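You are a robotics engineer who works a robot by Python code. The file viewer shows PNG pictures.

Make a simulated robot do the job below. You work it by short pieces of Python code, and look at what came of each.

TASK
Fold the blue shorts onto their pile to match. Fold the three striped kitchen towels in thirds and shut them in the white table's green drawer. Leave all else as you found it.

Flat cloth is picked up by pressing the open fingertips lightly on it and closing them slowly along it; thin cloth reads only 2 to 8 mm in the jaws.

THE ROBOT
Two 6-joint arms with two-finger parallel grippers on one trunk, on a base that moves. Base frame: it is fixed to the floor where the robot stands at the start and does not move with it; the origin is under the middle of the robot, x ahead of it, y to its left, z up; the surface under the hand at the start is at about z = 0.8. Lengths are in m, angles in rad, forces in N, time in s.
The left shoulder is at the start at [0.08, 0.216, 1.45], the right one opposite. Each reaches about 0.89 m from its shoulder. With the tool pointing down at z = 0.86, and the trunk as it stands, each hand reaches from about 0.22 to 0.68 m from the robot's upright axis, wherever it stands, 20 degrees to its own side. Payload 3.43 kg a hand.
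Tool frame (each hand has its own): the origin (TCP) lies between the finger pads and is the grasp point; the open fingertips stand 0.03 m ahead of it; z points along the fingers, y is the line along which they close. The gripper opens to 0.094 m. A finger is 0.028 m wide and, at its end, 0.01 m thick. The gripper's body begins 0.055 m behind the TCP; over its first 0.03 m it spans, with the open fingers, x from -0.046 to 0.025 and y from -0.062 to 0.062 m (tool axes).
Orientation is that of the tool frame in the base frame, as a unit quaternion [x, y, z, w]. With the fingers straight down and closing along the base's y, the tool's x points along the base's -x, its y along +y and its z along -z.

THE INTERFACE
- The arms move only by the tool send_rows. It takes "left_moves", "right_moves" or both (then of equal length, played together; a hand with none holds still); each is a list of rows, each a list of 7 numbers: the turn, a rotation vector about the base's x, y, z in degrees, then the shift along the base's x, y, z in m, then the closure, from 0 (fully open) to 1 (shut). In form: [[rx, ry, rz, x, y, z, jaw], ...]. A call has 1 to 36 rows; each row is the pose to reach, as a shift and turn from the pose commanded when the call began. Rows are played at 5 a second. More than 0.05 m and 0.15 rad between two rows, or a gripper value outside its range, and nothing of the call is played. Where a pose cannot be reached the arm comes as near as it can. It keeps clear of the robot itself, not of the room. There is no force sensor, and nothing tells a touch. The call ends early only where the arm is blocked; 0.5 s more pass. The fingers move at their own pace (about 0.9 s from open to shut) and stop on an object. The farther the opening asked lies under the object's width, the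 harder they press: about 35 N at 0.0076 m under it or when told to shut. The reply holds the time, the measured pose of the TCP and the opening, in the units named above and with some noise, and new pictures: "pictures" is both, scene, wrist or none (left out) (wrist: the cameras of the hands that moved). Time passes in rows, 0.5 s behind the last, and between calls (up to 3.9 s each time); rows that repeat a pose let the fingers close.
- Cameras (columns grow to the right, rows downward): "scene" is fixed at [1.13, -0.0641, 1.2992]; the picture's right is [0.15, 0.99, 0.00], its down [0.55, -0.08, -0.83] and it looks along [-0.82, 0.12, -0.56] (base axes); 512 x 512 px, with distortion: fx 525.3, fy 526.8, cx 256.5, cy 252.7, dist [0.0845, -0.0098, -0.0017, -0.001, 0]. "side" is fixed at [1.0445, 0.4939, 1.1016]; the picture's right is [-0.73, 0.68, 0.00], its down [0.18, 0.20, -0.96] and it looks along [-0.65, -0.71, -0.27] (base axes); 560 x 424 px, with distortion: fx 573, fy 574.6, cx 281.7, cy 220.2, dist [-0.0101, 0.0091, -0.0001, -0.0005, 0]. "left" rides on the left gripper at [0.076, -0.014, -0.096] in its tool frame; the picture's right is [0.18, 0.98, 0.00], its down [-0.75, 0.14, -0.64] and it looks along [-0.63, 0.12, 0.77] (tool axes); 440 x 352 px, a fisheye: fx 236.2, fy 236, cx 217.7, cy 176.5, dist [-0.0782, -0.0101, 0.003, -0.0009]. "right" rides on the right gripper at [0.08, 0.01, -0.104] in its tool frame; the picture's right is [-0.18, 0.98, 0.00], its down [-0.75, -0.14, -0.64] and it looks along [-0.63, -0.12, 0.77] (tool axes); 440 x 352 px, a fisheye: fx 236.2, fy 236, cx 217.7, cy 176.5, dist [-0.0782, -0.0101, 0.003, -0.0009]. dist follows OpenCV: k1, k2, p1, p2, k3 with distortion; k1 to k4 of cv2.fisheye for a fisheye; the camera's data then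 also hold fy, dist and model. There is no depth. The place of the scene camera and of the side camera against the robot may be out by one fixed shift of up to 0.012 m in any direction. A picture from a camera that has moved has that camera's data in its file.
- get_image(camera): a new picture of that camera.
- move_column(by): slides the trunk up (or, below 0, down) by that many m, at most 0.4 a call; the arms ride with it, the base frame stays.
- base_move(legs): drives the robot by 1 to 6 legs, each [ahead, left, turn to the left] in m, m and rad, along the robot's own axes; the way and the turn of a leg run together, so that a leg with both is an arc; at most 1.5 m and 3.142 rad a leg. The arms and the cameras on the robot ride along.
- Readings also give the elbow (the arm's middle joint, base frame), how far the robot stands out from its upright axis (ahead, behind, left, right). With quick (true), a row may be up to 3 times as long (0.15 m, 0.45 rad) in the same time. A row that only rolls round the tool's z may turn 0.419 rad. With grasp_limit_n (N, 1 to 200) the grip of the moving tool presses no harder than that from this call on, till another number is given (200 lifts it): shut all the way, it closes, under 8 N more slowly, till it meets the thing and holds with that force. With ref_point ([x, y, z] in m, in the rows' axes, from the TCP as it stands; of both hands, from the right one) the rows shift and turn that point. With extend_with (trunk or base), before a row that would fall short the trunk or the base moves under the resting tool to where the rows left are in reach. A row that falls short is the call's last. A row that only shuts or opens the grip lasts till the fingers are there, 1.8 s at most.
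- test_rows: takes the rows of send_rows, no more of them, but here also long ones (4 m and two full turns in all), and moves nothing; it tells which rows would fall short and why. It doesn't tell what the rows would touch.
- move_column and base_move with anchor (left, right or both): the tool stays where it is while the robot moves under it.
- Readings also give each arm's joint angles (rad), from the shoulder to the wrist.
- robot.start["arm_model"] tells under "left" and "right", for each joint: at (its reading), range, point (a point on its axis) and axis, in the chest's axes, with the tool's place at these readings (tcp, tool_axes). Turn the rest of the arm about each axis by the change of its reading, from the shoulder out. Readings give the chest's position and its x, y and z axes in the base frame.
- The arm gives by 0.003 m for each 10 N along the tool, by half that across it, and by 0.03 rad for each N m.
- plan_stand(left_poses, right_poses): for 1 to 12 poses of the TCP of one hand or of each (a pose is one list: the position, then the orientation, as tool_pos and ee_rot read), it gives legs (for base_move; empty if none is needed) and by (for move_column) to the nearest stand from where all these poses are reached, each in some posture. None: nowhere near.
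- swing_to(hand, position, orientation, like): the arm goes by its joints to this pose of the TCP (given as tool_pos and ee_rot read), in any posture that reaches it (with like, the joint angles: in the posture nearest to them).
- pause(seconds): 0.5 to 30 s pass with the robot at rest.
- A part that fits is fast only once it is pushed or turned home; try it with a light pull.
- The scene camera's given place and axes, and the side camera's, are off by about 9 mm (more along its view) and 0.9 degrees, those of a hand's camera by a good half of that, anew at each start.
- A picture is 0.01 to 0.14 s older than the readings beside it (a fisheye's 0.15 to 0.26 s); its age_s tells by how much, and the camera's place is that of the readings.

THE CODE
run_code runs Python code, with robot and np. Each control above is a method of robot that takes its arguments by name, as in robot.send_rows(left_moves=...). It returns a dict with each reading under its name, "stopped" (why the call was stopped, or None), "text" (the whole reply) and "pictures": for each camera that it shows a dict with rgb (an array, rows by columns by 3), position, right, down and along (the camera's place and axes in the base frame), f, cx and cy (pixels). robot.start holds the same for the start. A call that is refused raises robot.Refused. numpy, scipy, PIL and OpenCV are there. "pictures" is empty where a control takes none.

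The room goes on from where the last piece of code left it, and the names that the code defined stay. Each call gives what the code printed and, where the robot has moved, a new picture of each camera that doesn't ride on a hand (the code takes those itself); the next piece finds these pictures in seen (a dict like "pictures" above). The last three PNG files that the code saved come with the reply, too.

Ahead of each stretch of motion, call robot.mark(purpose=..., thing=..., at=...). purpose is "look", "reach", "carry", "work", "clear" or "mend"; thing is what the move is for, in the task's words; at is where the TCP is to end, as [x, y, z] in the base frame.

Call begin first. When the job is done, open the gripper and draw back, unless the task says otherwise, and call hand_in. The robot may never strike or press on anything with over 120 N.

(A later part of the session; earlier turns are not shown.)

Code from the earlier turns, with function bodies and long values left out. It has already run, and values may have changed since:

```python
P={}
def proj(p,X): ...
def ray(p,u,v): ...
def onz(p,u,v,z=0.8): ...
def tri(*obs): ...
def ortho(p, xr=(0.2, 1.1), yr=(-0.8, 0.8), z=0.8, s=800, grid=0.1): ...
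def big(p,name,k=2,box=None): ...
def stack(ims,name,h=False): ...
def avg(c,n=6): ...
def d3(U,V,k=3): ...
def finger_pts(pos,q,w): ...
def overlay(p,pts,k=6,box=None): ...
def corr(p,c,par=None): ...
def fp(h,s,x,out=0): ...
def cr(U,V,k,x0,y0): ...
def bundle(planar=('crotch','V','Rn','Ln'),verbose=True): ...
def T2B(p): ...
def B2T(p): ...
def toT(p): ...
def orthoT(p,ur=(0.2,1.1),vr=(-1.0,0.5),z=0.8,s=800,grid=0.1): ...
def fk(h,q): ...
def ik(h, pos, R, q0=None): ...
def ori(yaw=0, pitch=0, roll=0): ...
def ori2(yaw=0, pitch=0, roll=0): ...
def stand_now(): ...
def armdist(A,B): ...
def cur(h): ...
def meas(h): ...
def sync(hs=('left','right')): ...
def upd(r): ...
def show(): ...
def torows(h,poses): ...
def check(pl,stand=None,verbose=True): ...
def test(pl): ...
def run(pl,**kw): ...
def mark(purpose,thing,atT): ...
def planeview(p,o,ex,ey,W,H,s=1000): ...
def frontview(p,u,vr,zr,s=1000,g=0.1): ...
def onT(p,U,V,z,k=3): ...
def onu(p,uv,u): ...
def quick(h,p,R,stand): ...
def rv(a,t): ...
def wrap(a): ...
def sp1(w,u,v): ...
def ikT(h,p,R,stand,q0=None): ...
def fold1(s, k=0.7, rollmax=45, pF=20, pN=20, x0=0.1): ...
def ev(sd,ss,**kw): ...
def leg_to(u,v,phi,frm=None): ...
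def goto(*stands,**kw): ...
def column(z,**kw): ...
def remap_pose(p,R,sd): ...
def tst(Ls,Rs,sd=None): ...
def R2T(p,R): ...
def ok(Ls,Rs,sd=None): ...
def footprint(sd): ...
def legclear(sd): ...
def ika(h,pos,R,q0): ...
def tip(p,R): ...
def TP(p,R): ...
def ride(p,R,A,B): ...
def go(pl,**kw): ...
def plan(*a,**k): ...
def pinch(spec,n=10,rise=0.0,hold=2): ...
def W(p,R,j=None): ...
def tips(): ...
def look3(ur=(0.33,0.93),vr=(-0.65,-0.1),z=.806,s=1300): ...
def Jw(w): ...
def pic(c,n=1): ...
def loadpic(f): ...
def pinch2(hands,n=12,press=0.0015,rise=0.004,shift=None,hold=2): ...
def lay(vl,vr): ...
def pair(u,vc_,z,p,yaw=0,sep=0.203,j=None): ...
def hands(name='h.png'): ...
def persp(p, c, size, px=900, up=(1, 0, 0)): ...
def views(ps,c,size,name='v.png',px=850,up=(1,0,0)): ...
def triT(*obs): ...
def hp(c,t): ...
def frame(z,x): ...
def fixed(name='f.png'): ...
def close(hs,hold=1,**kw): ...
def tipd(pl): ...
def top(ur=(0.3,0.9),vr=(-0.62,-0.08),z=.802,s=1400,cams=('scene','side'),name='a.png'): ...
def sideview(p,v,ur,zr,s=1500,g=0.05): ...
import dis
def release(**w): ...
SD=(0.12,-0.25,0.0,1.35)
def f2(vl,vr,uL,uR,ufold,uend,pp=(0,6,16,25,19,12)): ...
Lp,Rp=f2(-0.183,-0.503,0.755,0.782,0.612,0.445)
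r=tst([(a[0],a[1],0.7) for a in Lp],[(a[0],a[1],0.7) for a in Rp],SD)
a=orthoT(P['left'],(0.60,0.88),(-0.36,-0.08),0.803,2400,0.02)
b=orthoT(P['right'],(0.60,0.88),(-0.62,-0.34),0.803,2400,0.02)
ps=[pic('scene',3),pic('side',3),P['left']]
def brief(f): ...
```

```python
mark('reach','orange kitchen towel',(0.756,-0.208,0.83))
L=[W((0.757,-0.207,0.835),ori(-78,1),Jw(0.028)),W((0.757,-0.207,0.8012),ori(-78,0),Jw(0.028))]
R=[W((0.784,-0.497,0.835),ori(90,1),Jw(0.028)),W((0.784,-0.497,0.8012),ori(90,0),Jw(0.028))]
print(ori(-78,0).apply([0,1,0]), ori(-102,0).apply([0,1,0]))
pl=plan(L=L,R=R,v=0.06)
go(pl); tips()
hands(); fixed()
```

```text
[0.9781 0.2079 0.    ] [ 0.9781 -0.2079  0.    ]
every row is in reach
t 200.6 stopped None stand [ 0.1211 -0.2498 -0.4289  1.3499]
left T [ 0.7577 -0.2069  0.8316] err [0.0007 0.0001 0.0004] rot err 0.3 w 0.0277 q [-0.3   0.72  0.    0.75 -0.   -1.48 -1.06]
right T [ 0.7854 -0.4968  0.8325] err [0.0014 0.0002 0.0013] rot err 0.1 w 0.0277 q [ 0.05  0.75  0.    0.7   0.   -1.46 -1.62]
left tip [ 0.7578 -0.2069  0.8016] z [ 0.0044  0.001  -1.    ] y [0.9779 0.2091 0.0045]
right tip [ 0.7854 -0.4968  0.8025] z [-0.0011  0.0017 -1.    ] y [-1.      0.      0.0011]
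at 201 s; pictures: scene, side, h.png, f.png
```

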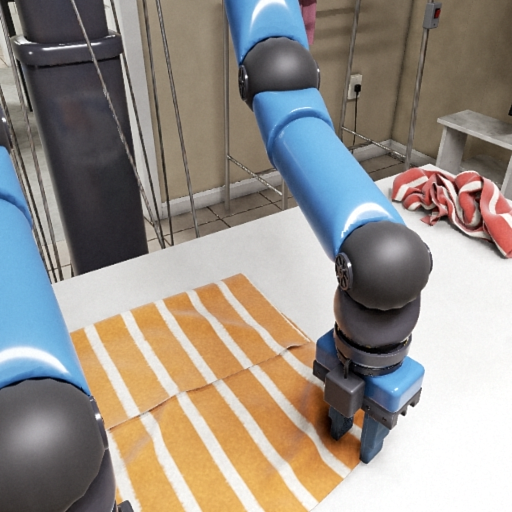

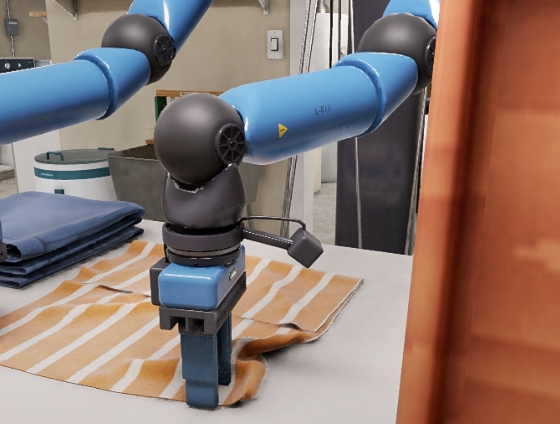

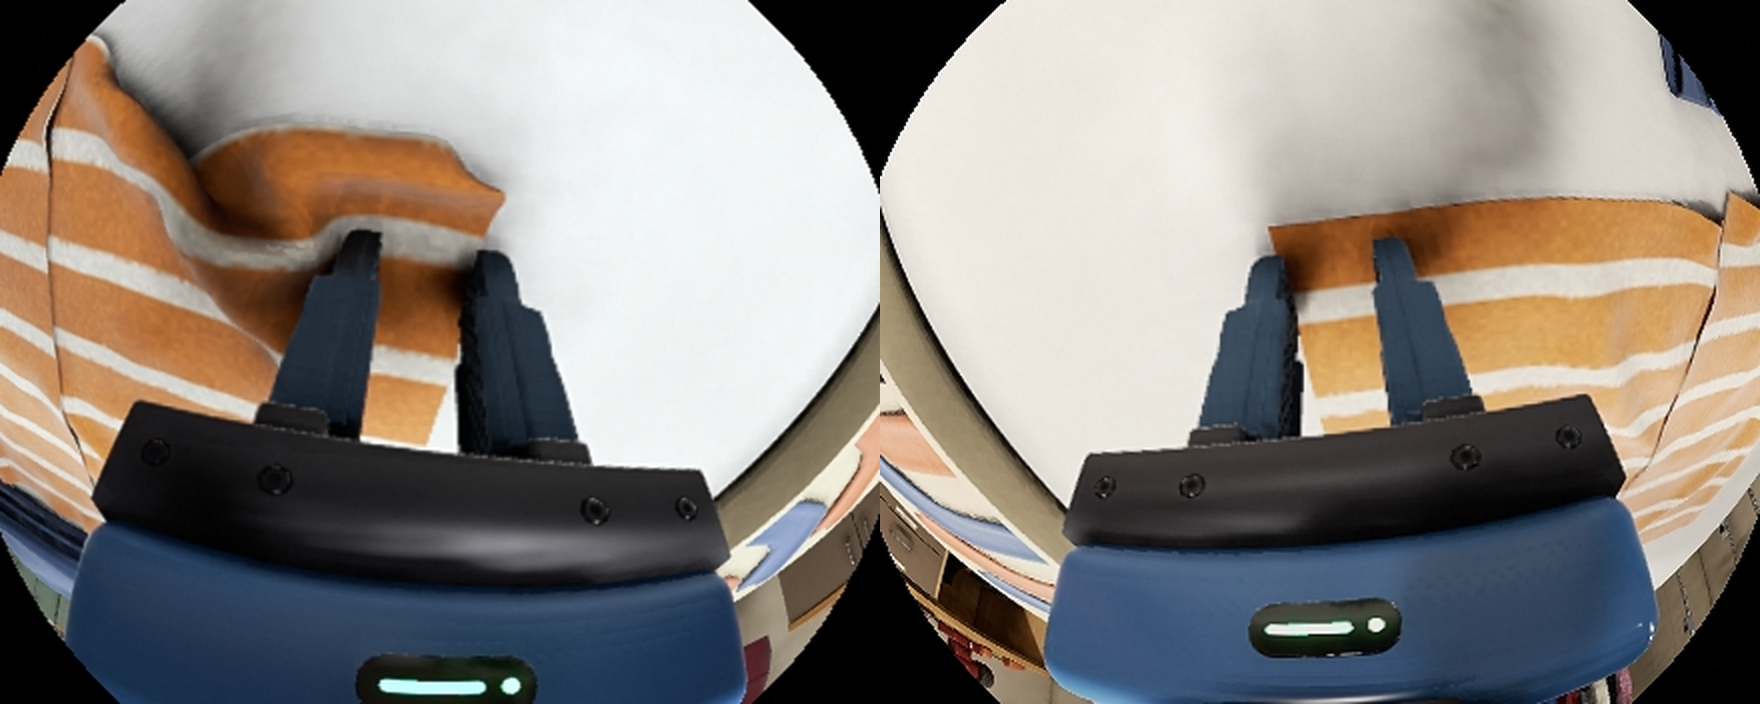

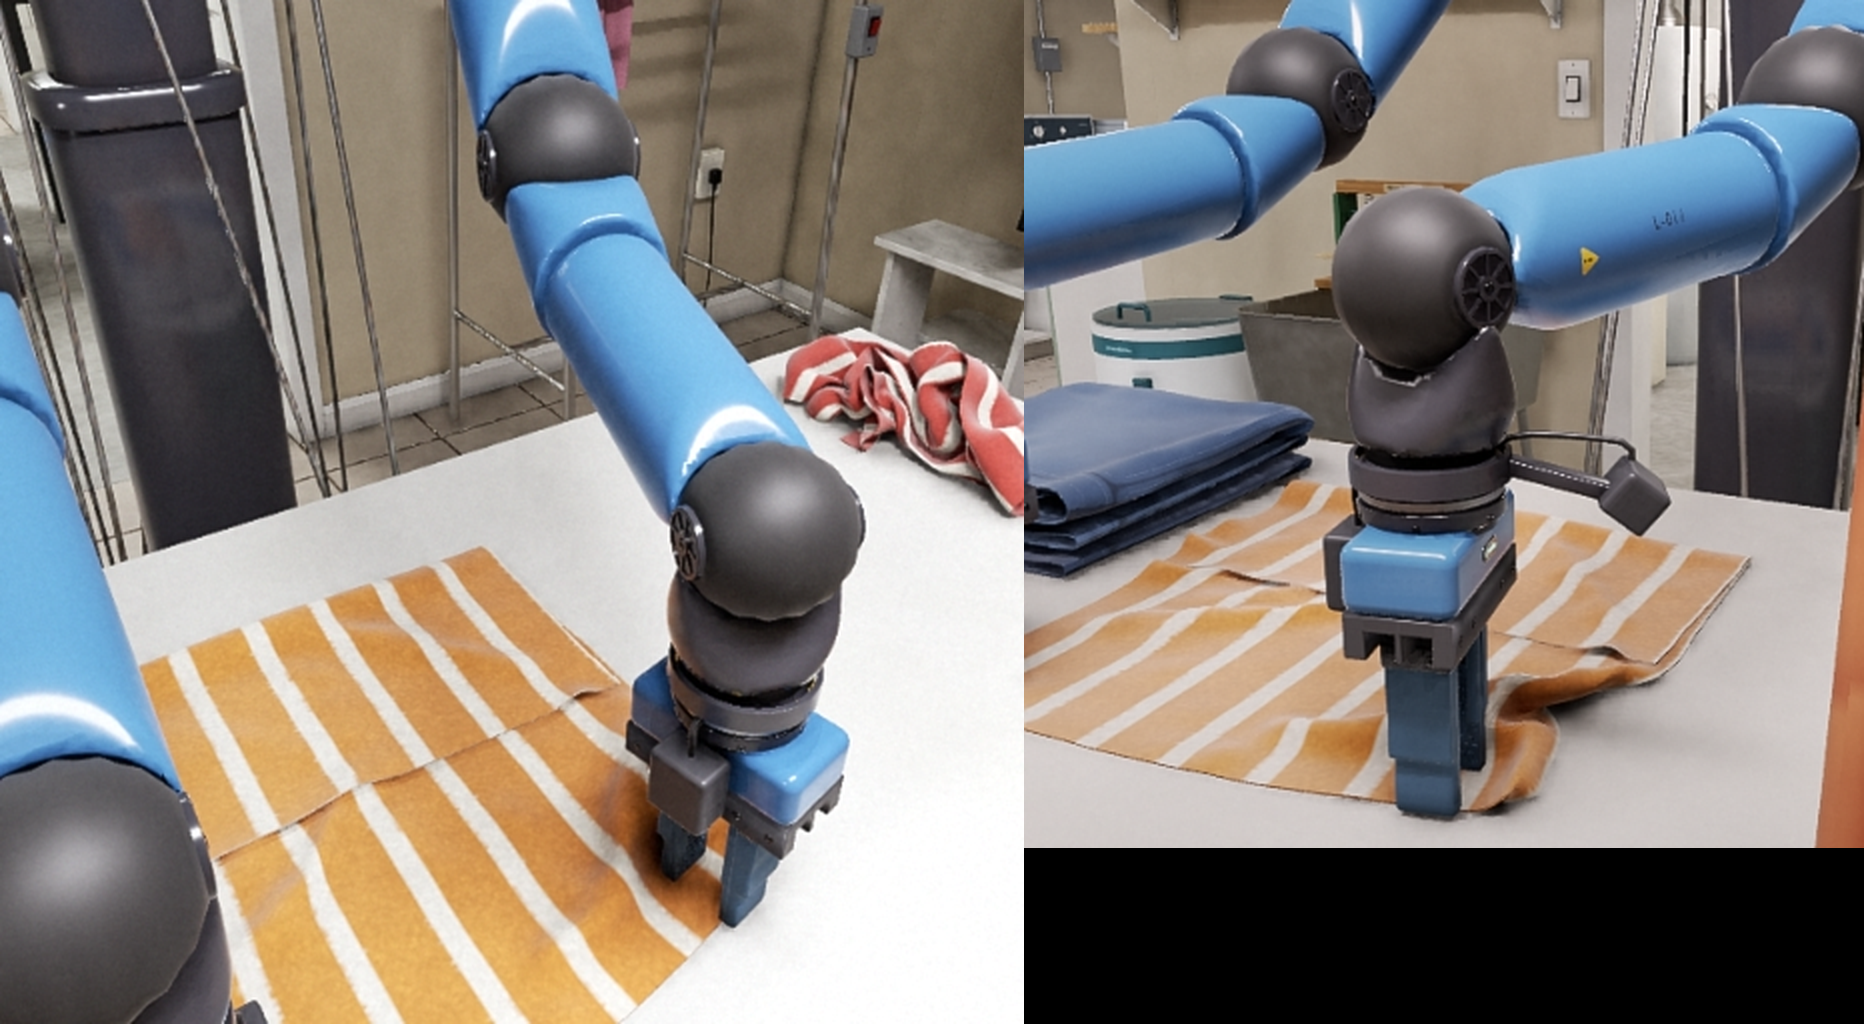

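```python
run(pinch2(['left','right'],n=9,press=0.0012,rise=0.004,hold=2)); tips()
hands()
```

```text
t 205.6 stopped None stand [ 0.1211 -0.2498 -0.4289  1.3497]
left T [ 0.7581 -0.2071  0.8339] err [ 0.0011 -0.0001 -0.0001] rot err 0.2 w 0.0019 q [-0.3   0.73  0.    0.76 -0.   -1.49 -1.06]
right T [ 0.785  -0.4967  0.8332] err [ 0.001   0.0003 -0.0008] rot err 0.2 w 0.0019 q [ 0.05  0.74  0.    0.72  0.   -1.47 -1.62]
left tip [ 0.7581 -0.207   0.8039] z [-0.0025  0.0031 -1.    ] y [ 0.9783  0.2074 -0.0018]
right tip [ 0.785  -0.4966  0.8032] z [-0.0022  0.0033 -1.    ] y [-1.      0.      0.0022]
at 206 s; pictures: scene, side, h.png
```

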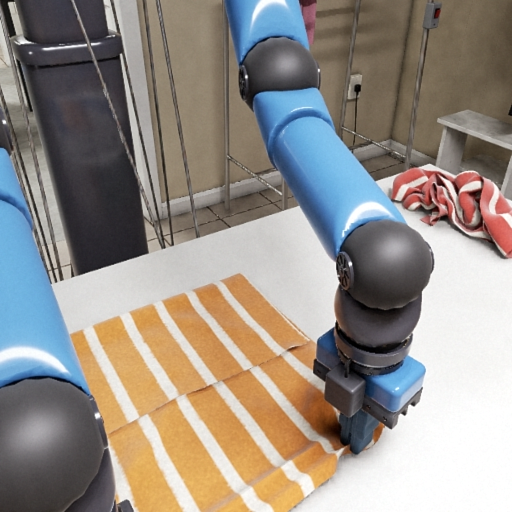

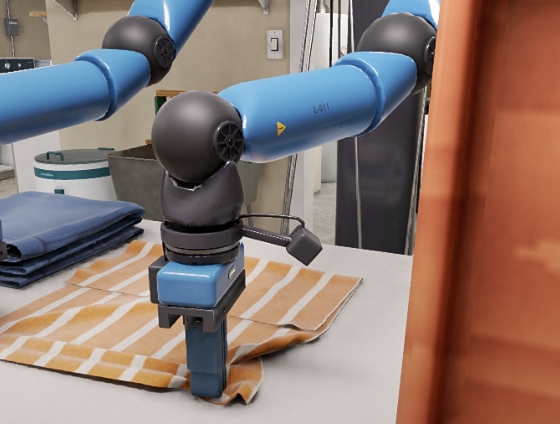

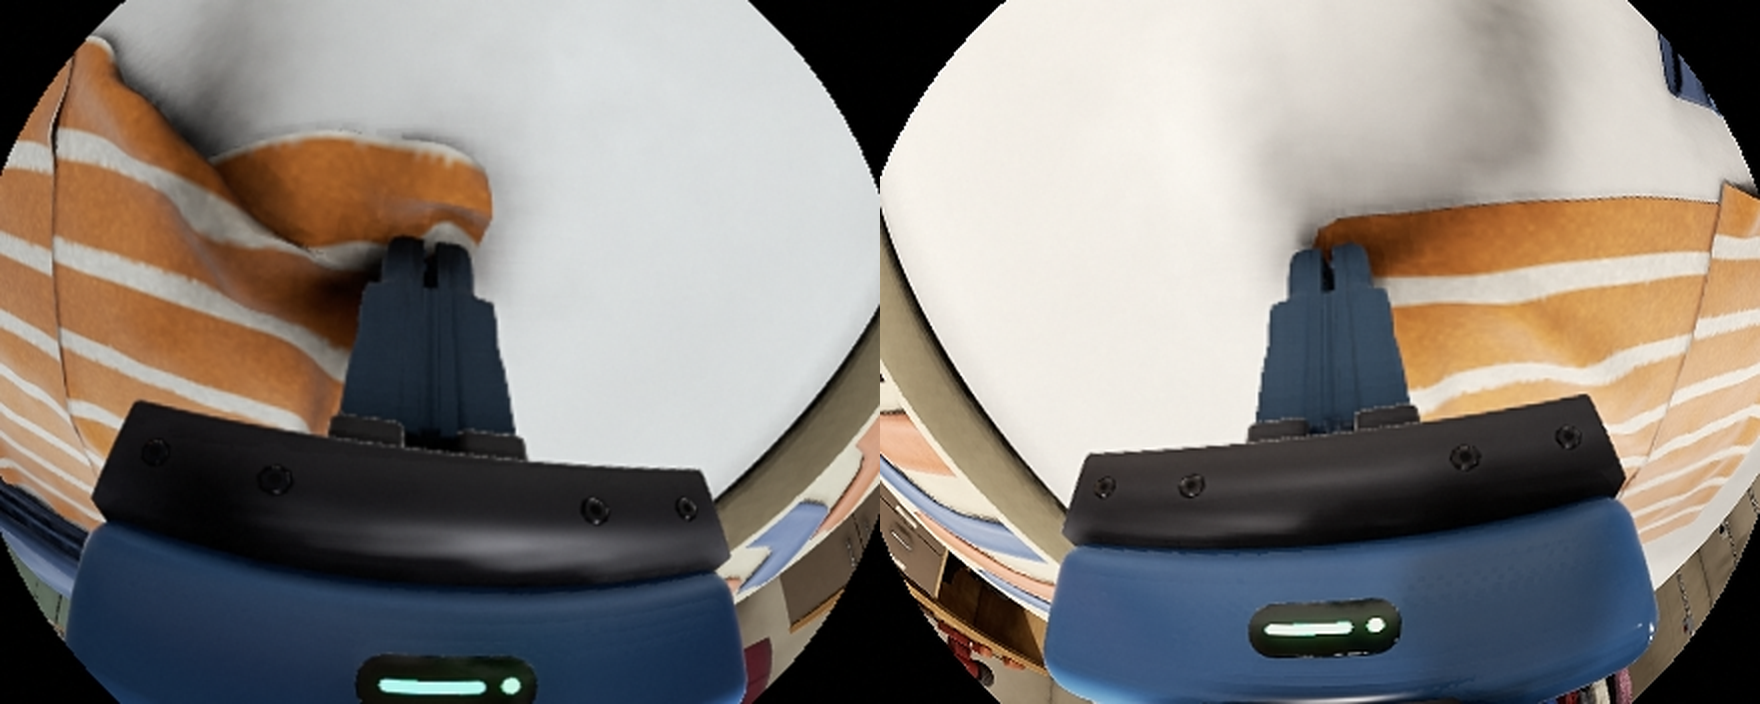

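```python
mark('work','orange kitchen towel',(0.44,-0.212,0.845))
L=[W((0.742,-0.208,0.858),ori(-84,6)),W((0.68,-0.209,0.918),ori(-90,16)),W((0.617,-0.210,0.968),ori(-90,26)),W((0.53,-0.211,0.897),ori(-90,21)),W((0.449,-0.212,0.818),ori(-90,17))]
R=[W((0.745,-0.498,0.856),ori(90,6)),W((0.68,-0.499,0.918),ori(90,16)),W((0.617,-0.500,0.968),ori(90,26)),W((0.53,-0.501,0.897),ori(90,21)),W((0.449,-0.502,0.818),ori(90,17))]
pl=plan(L=L,R=R,v=0.11)
check(pl); print(tipd(pl))
go(pl); tips(); hands(); fixed(); top((0.33,0.75),(-0.6,-0.1),0.806,1600)
```

```text
rows 24 ik err [0. 0.] at [0 0] arm dist 0.285 at 23 elbow z 0.986 dq 0.17 
  end q {'left': array([-0.78, -0.28,  0.  ,  2.13, -0.21, -1.63, -0.82]), 'right': array([ 0.19, -0.48,  0.  ,  2.26,  0.06, -1.5 , -1.76])}
[0.291 0.291 0.29  0.29  0.29  0.29  0.29  0.29  0.29  0.29  0.29  0.29  0.29  0.29  0.29  0.29  0.29  0.29  0.29  0.29  0.29  0.29  0.29  0.29 ]
every row is in reach
t 211.0 stopped None stand [ 0.1211 -0.2498 -0.4289  1.3498]
left T [ 0.4409 -0.2116  0.8462] err [ 0.0006  0.0004 -0.0005] rot err 0.1 w 0.0019 q [-0.77 -0.28  0.    2.13 -0.21 -1.63 -0.83]
right T [ 0.441  -0.5014  0.8465] err [ 0.0008  0.0006 -0.0002] rot err 0.2 w 0.0019 q [ 0.18 -0.48  0.    2.26  0.05 -1.49 -1.75]
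left tip [ 0.4496 -0.2116  0.8175] z [ 0.2926 -0.0011 -0.9562] y [ 0.9562 -0.0009  0.2926]
right tip [ 0.4498 -0.5015  0.8178] z [ 0.2935 -0.0024 -0.9559] y [-0.956  -0.0021 -0.2935]
at 211 s; pictures: scene, side, h.png, f.png, a.png
```

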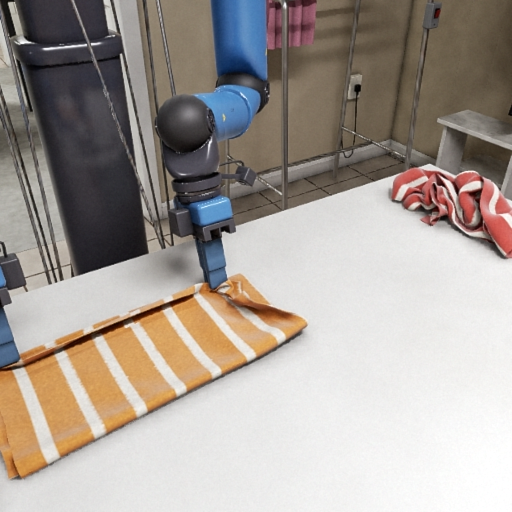

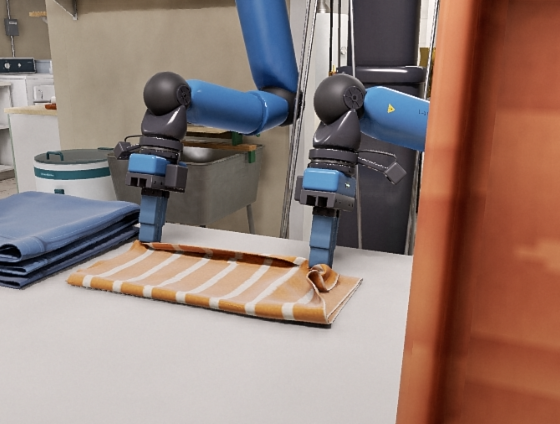

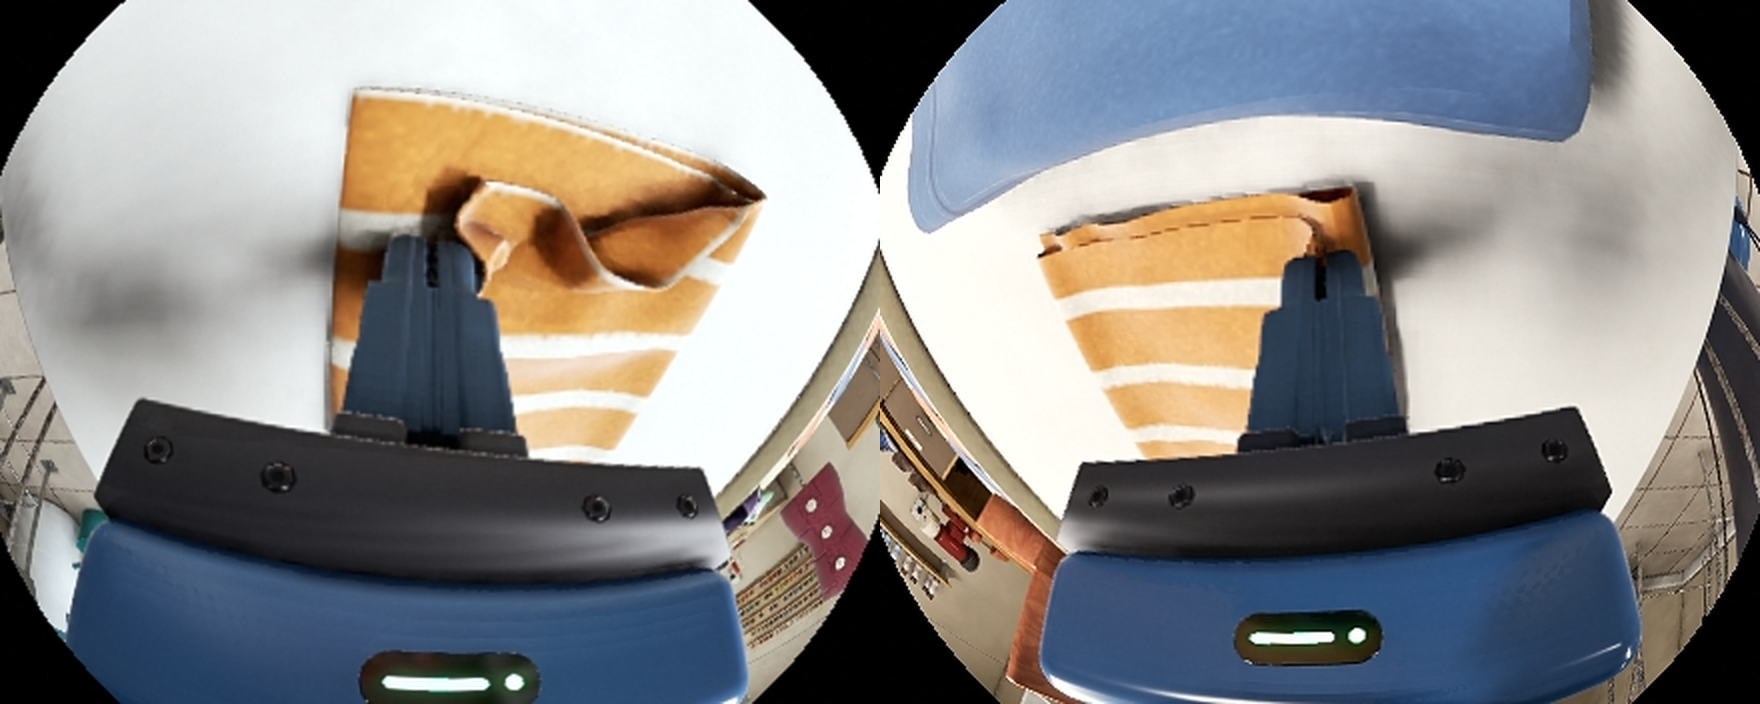

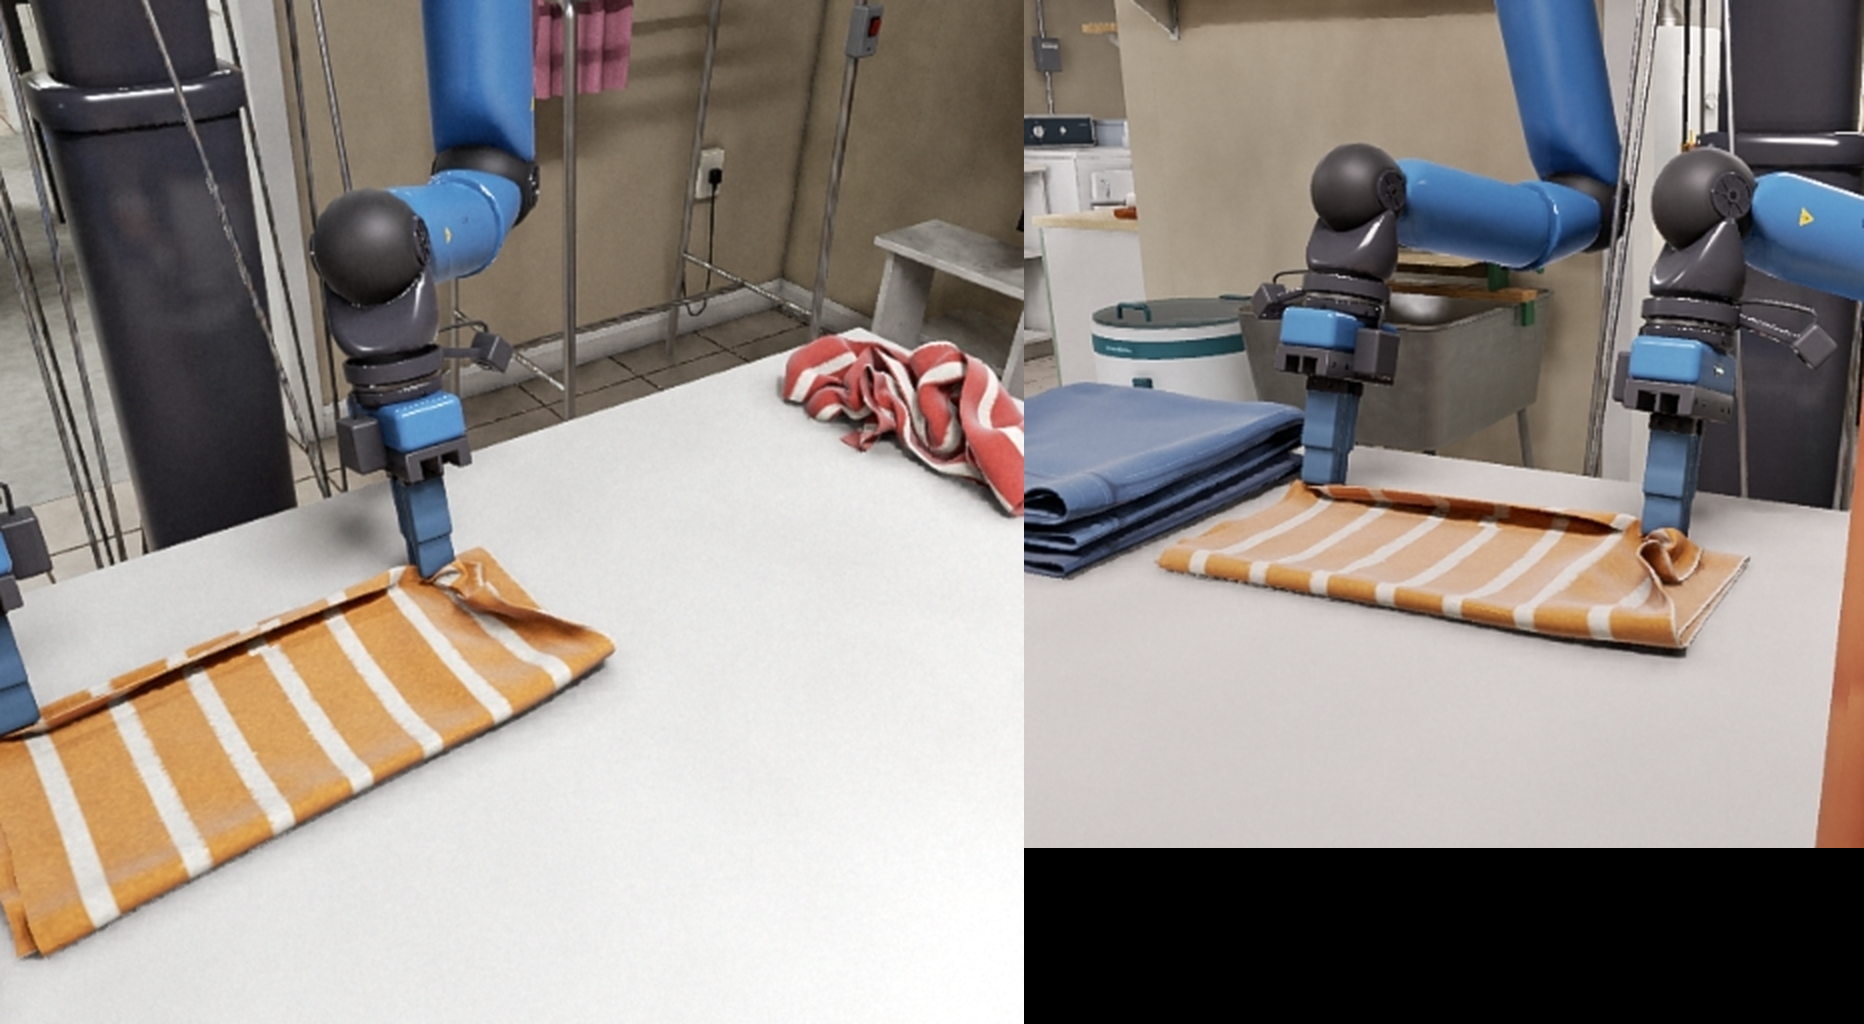

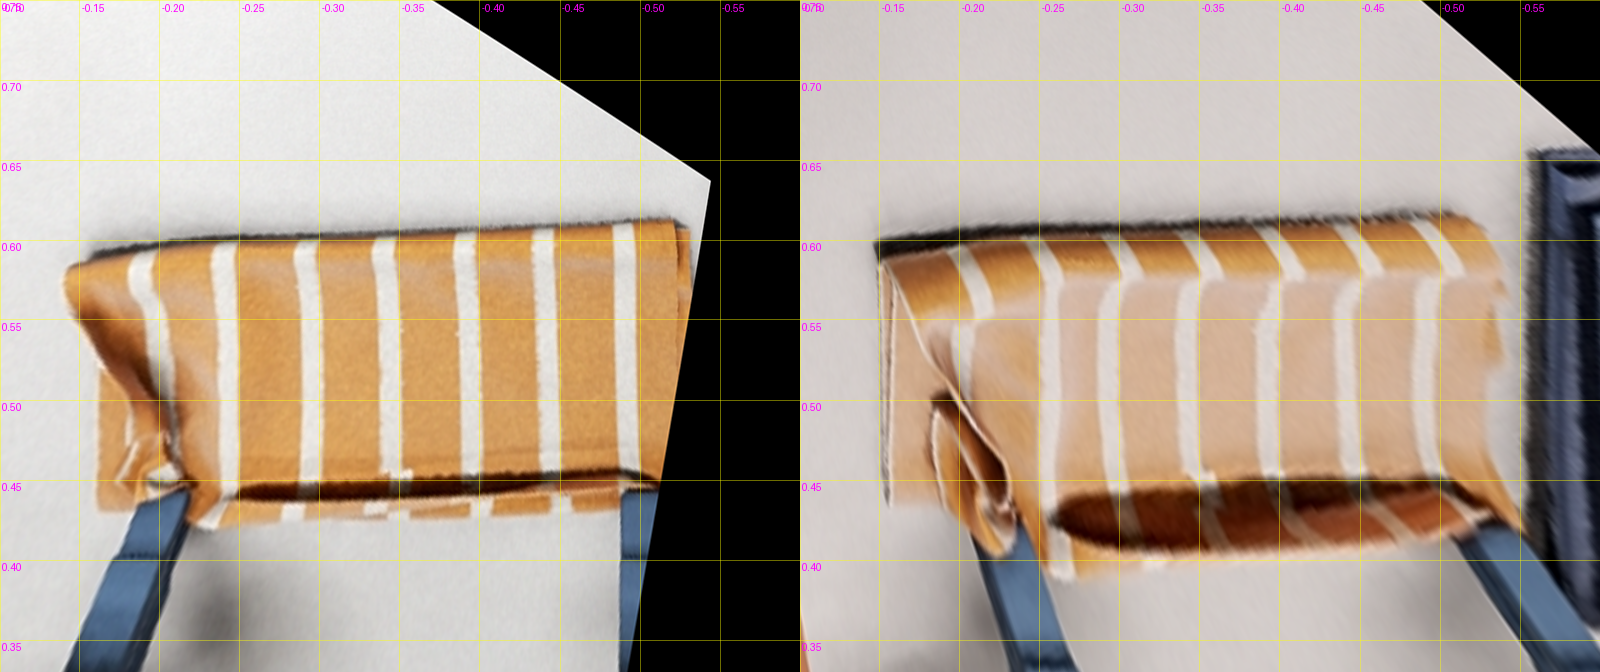

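```python
mark('clear','orange kitchen towel',(0.40,-0.20,0.90))
j=Jw(0.022)
pl={'left':[W((0.446,-0.212,0.816),ori(-90,14),1.0),W((0.440,-0.212,0.815),ori(-90,12),j),W((0.436,-0.212,0.815),ori(-90,10),j),W((0.436,-0.212,0.815),ori(-90,10),j)],
    'right':[W((0.446,-0.502,0.816),ori(90,14),1.0),W((0.440,-0.502,0.815),ori(90,12),j),W((0.436,-0.502,0.815),ori(90,10),j),W((0.436,-0.502,0.815),ori(90,10),j)]}
for k_,(u_,z_,p_) in enumerate([(0.428,0.815,10),(0.416,0.816,10),(0.404,0.820,11),(0.396,0.835,13),(0.392,0.855,16),(0.392,0.868,18),(0.392,0.872,19)]):
    pl['left'].append(W((u_,-0.212+0.004*min(k_+1,4),z_),ori(-90,p_),j)); pl['right'].append(W((u_,-0.502,z_),ori(90,p_),j))
check(pl); go(pl); tips(); hands(); fixed(); top((0.33,0.75),(-0.6,-0.1),0.806,1600)
```

```text
rows 11 ik err [0. 0.] at [0 0] arm dist 0.285 at 0 elbow z 0.989 dq 0.07 
  end q {'left': array([-0.95, -0.41,  0.  ,  2.38, -0.28, -1.77, -0.7 ]), 'right': array([ 0.29, -0.66,  0.  ,  2.51,  0.1 , -1.54, -1.86])}
right hand would fall short: row 10, 11 (row 10: the arm would meet the robot's body; short by 0.015 m and 0.035 rad; no clear posture reaches the last pose from here; it does with the base -0.1 m ahead and 0.0 to the left; it does with the tool turned by [-0.087, -0.244, -0.052] rad about the base axes; with extend_with the robot looks for a place from which the rows are in reach)
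rows 11 ik err [0. 0.] at [0 0] arm dist 0.285 at 0 elbow z 0.989 dq 0.07 
  end q {'left': array([-0.95, -0.41,  0.  ,  2.38, -0.28, -1.77, -0.7 ]), 'right': array([ 0.29, -0.66,  0.  ,  2.51,  0.1 , -1.54, -1.86])}
NOT RUN
left tip [ 0.4496 -0.2116  0.8175] z [ 0.2926 -0.0011 -0.9562] y [ 0.9562 -0.0009  0.2926]
right tip [ 0.4498 -0.5015  0.8178] z [ 0.2935 -0.0024 -0.9559] y [-0.956  -0.0021 -0.2935]
at 211 s; pictures: scene, side, h.png, f.png, a.png
```

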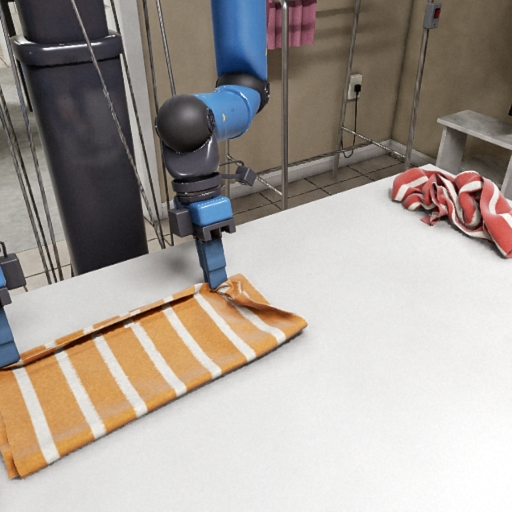

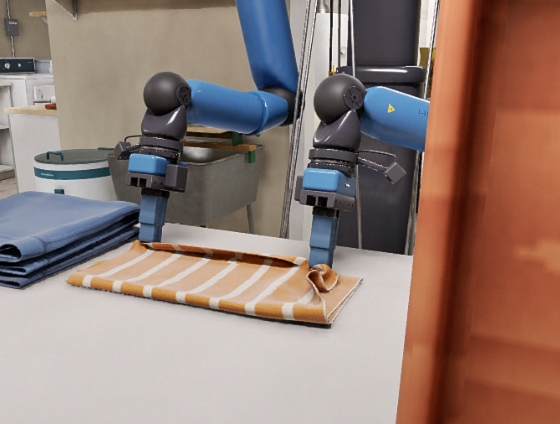

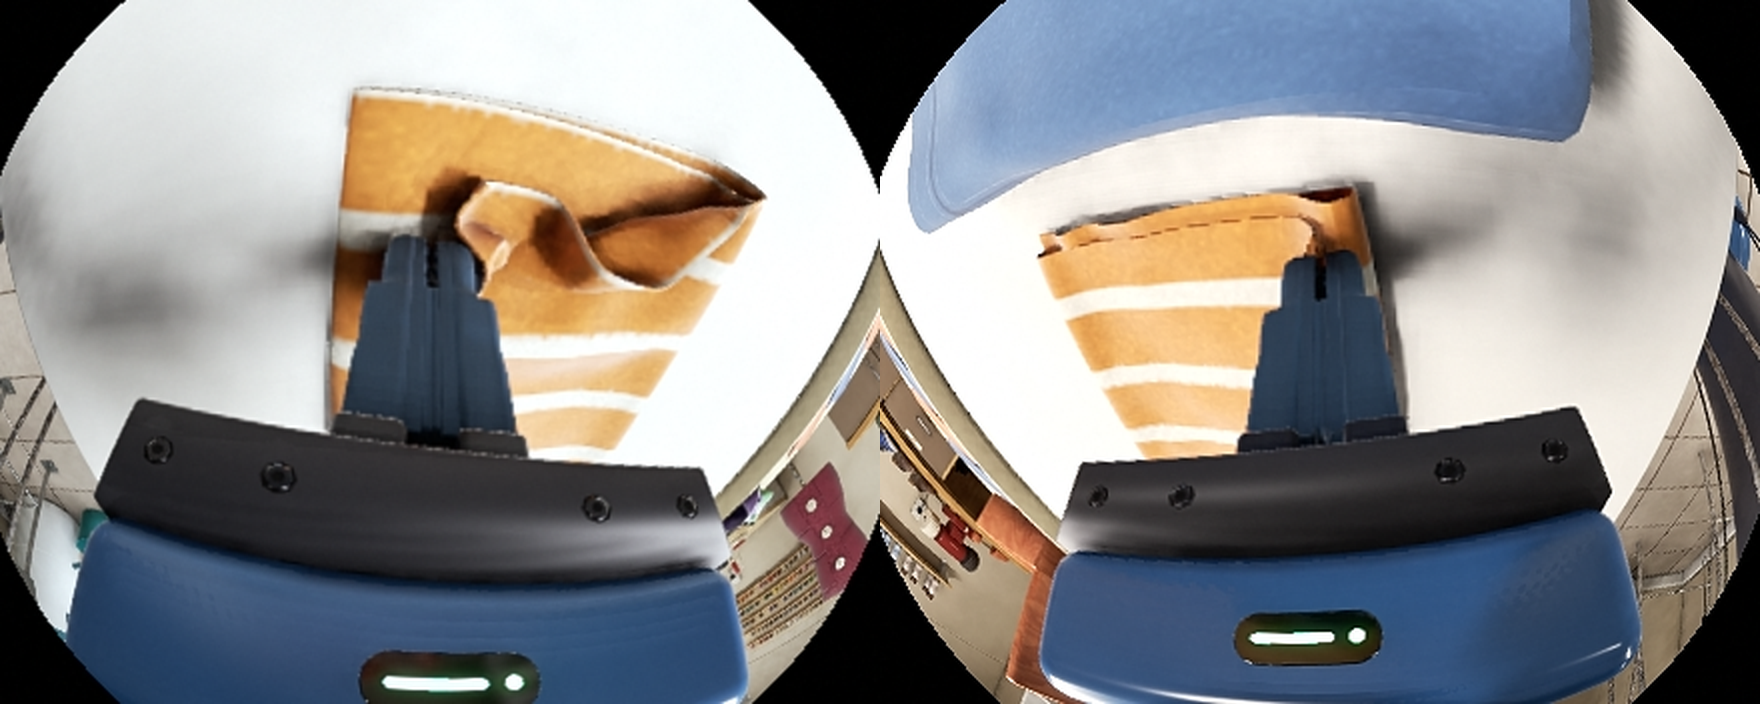

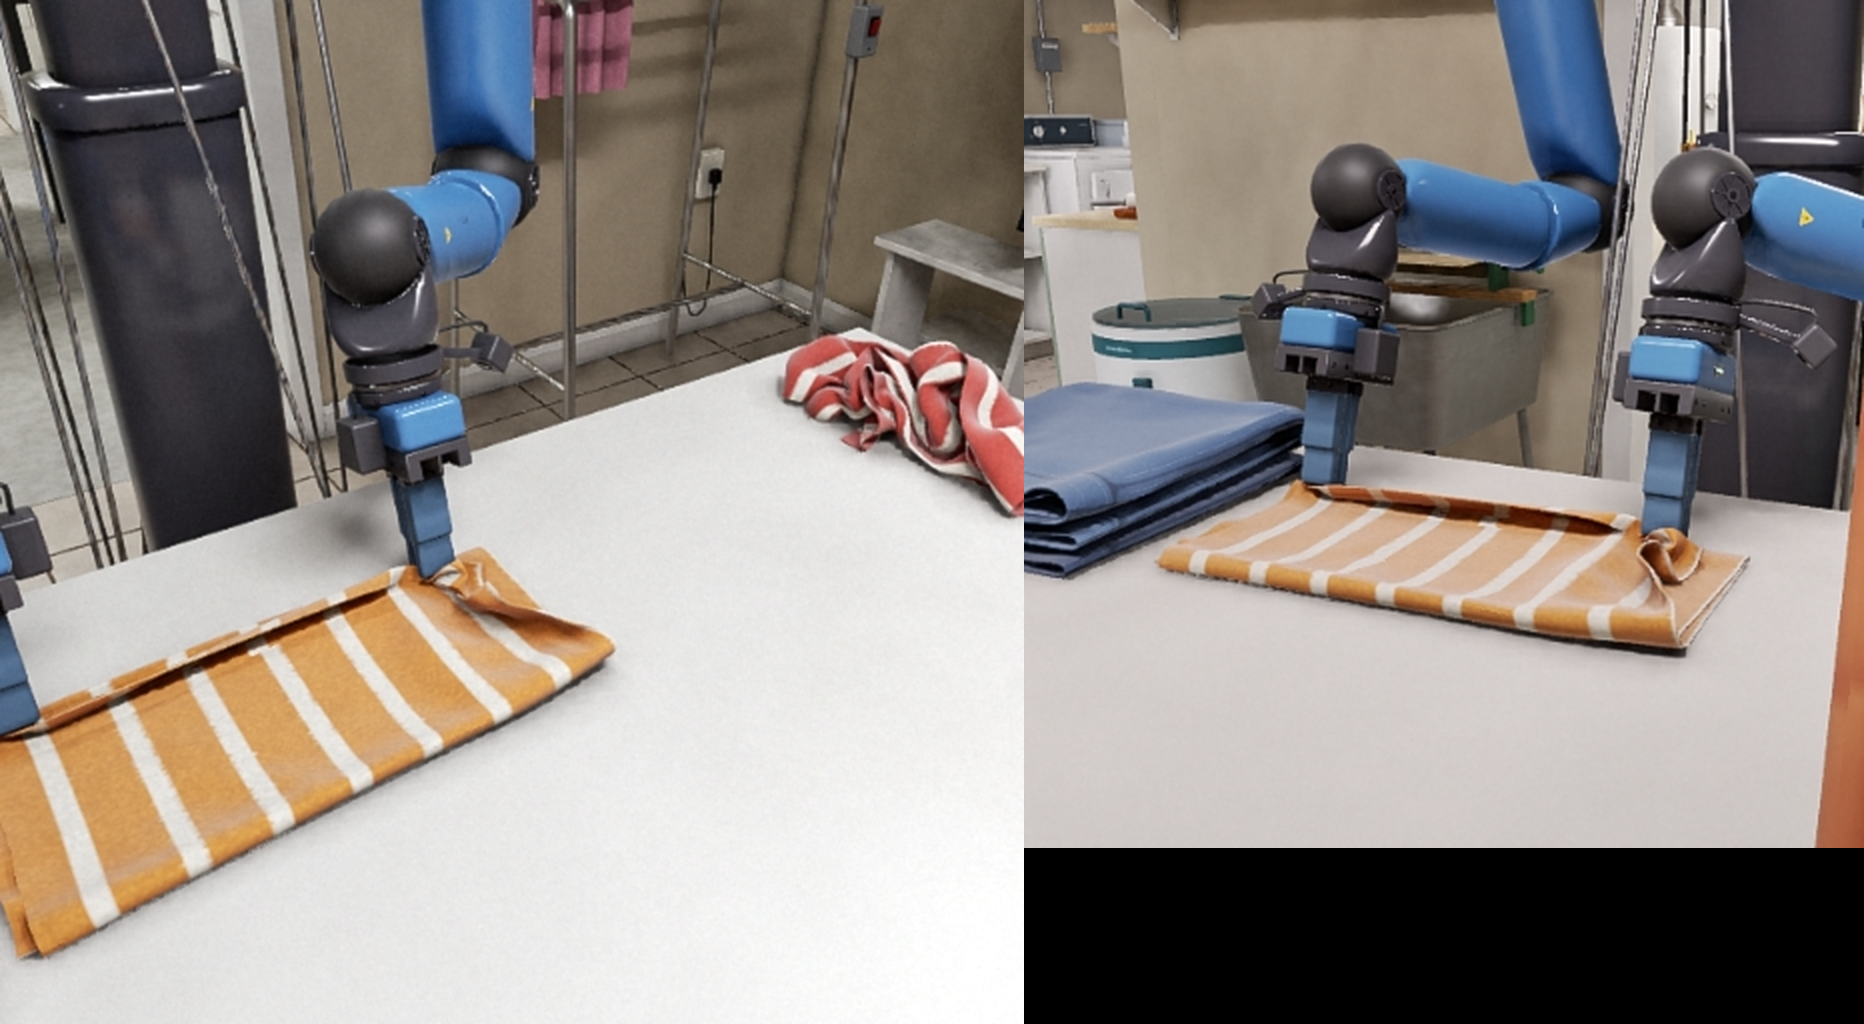

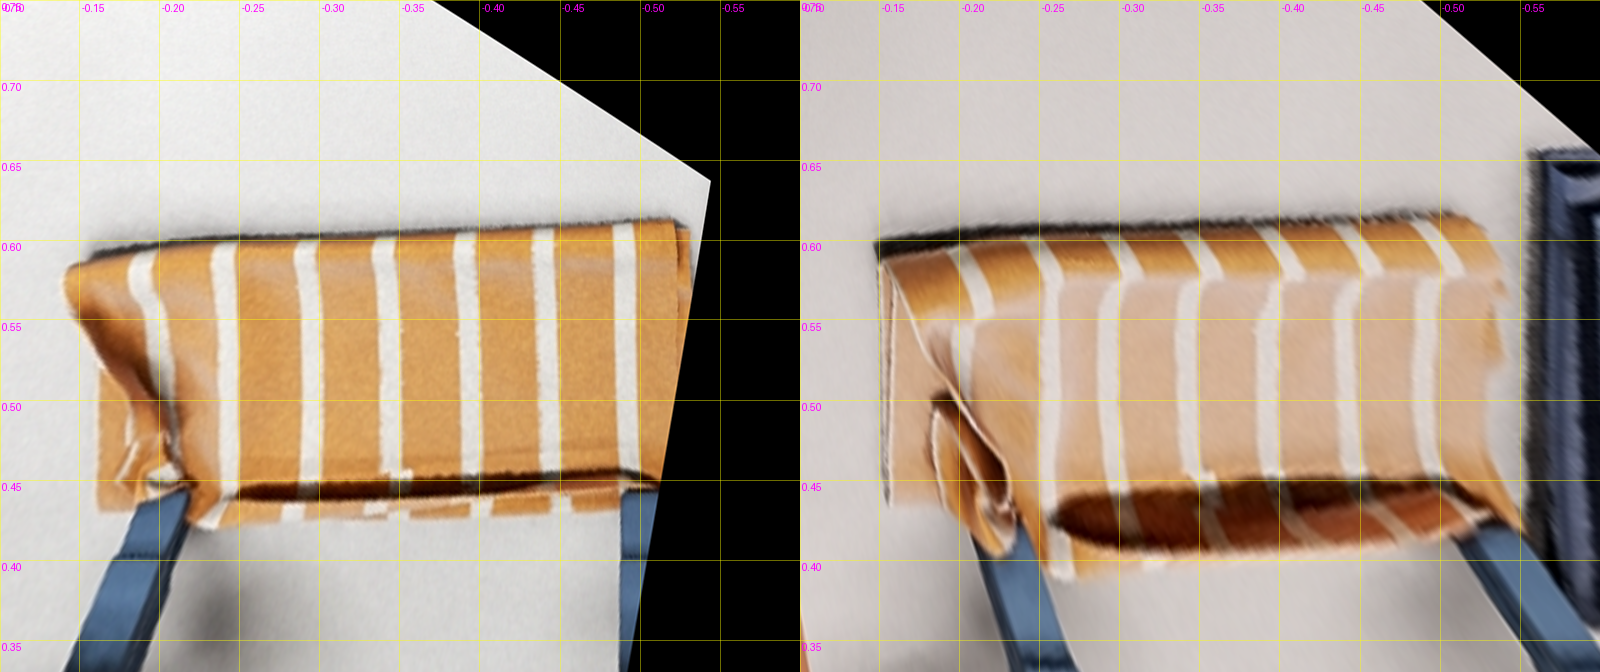

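```python
j=Jw(0.022)
pl={'left':[W((0.446,-0.212,0.816),ori(-90,14),1.0),W((0.440,-0.212,0.815),ori(-90,12),j),W((0.436,-0.212,0.815),ori(-90,10),j),W((0.436,-0.212,0.815),ori(-90,9),j)],
    'right':[W((0.446,-0.502,0.816),ori(90,14),1.0),W((0.440,-0.502,0.815),ori(90,12),j),W((0.436,-0.502,0.815),ori(90,10),j),W((0.436,-0.502,0.815),ori(90,9),j)]}
for k_,(u_,z_,p_) in enumerate([(0.428,0.815,7),(0.416,0.816,6),(0.406,0.820,6),(0.402,0.835,7),(0.404,0.853,9),(0.408,0.866,11),(0.41,0.870,12)]):
    pl['left'].append(W((u_,-0.212+0.004*min(k_+1,4),z_),ori(-90,p_),j)); pl['right'].append(W((u_,-0.502,z_),ori(90,p_),j))
check(pl); go(pl); tips(); hands(); top((0.33,0.75),(-0.6,-0.1),0.806,1600)
```

```text
rows 11 ik err [0. 0.] at [0 0] arm dist 0.285 at 0 elbow z 0.989 dq 0.06 
  end q {'left': array([-0.79, -0.31,  0.  ,  2.34, -0.16, -1.87, -0.84]), 'right': array([ 0.21, -0.5 ,  0.  ,  2.46,  0.05, -1.75, -1.78])}
every row is in reach
t 213.6 stopped None stand [ 0.1211 -0.2498 -0.4289  1.3498]
left T [ 0.4045 -0.1955  0.8989] err [ 0.0007  0.0005 -0.0004] rot err 0.2 w 0.022 q [-0.78 -0.31  0.    2.34 -0.16 -1.87 -0.84]
right T [ 0.4045 -0.5021  0.899 ] err [ 0.0007 -0.0001 -0.0003] rot err 0.5 w 0.0217 q [ 0.2  -0.5   0.    2.46  0.04 -1.76 -1.77]
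left tip [ 0.4107 -0.1954  0.8696] z [ 0.2075  0.0037 -0.9782] y [ 0.9782 -0.0009  0.2075]
right tip [ 0.4105 -0.5022  0.8696] z [ 0.203  -0.0035 -0.9792] y [-0.9792 -0.0054 -0.203 ]
at 214 s; pictures: scene, side, h.png, a.png
```

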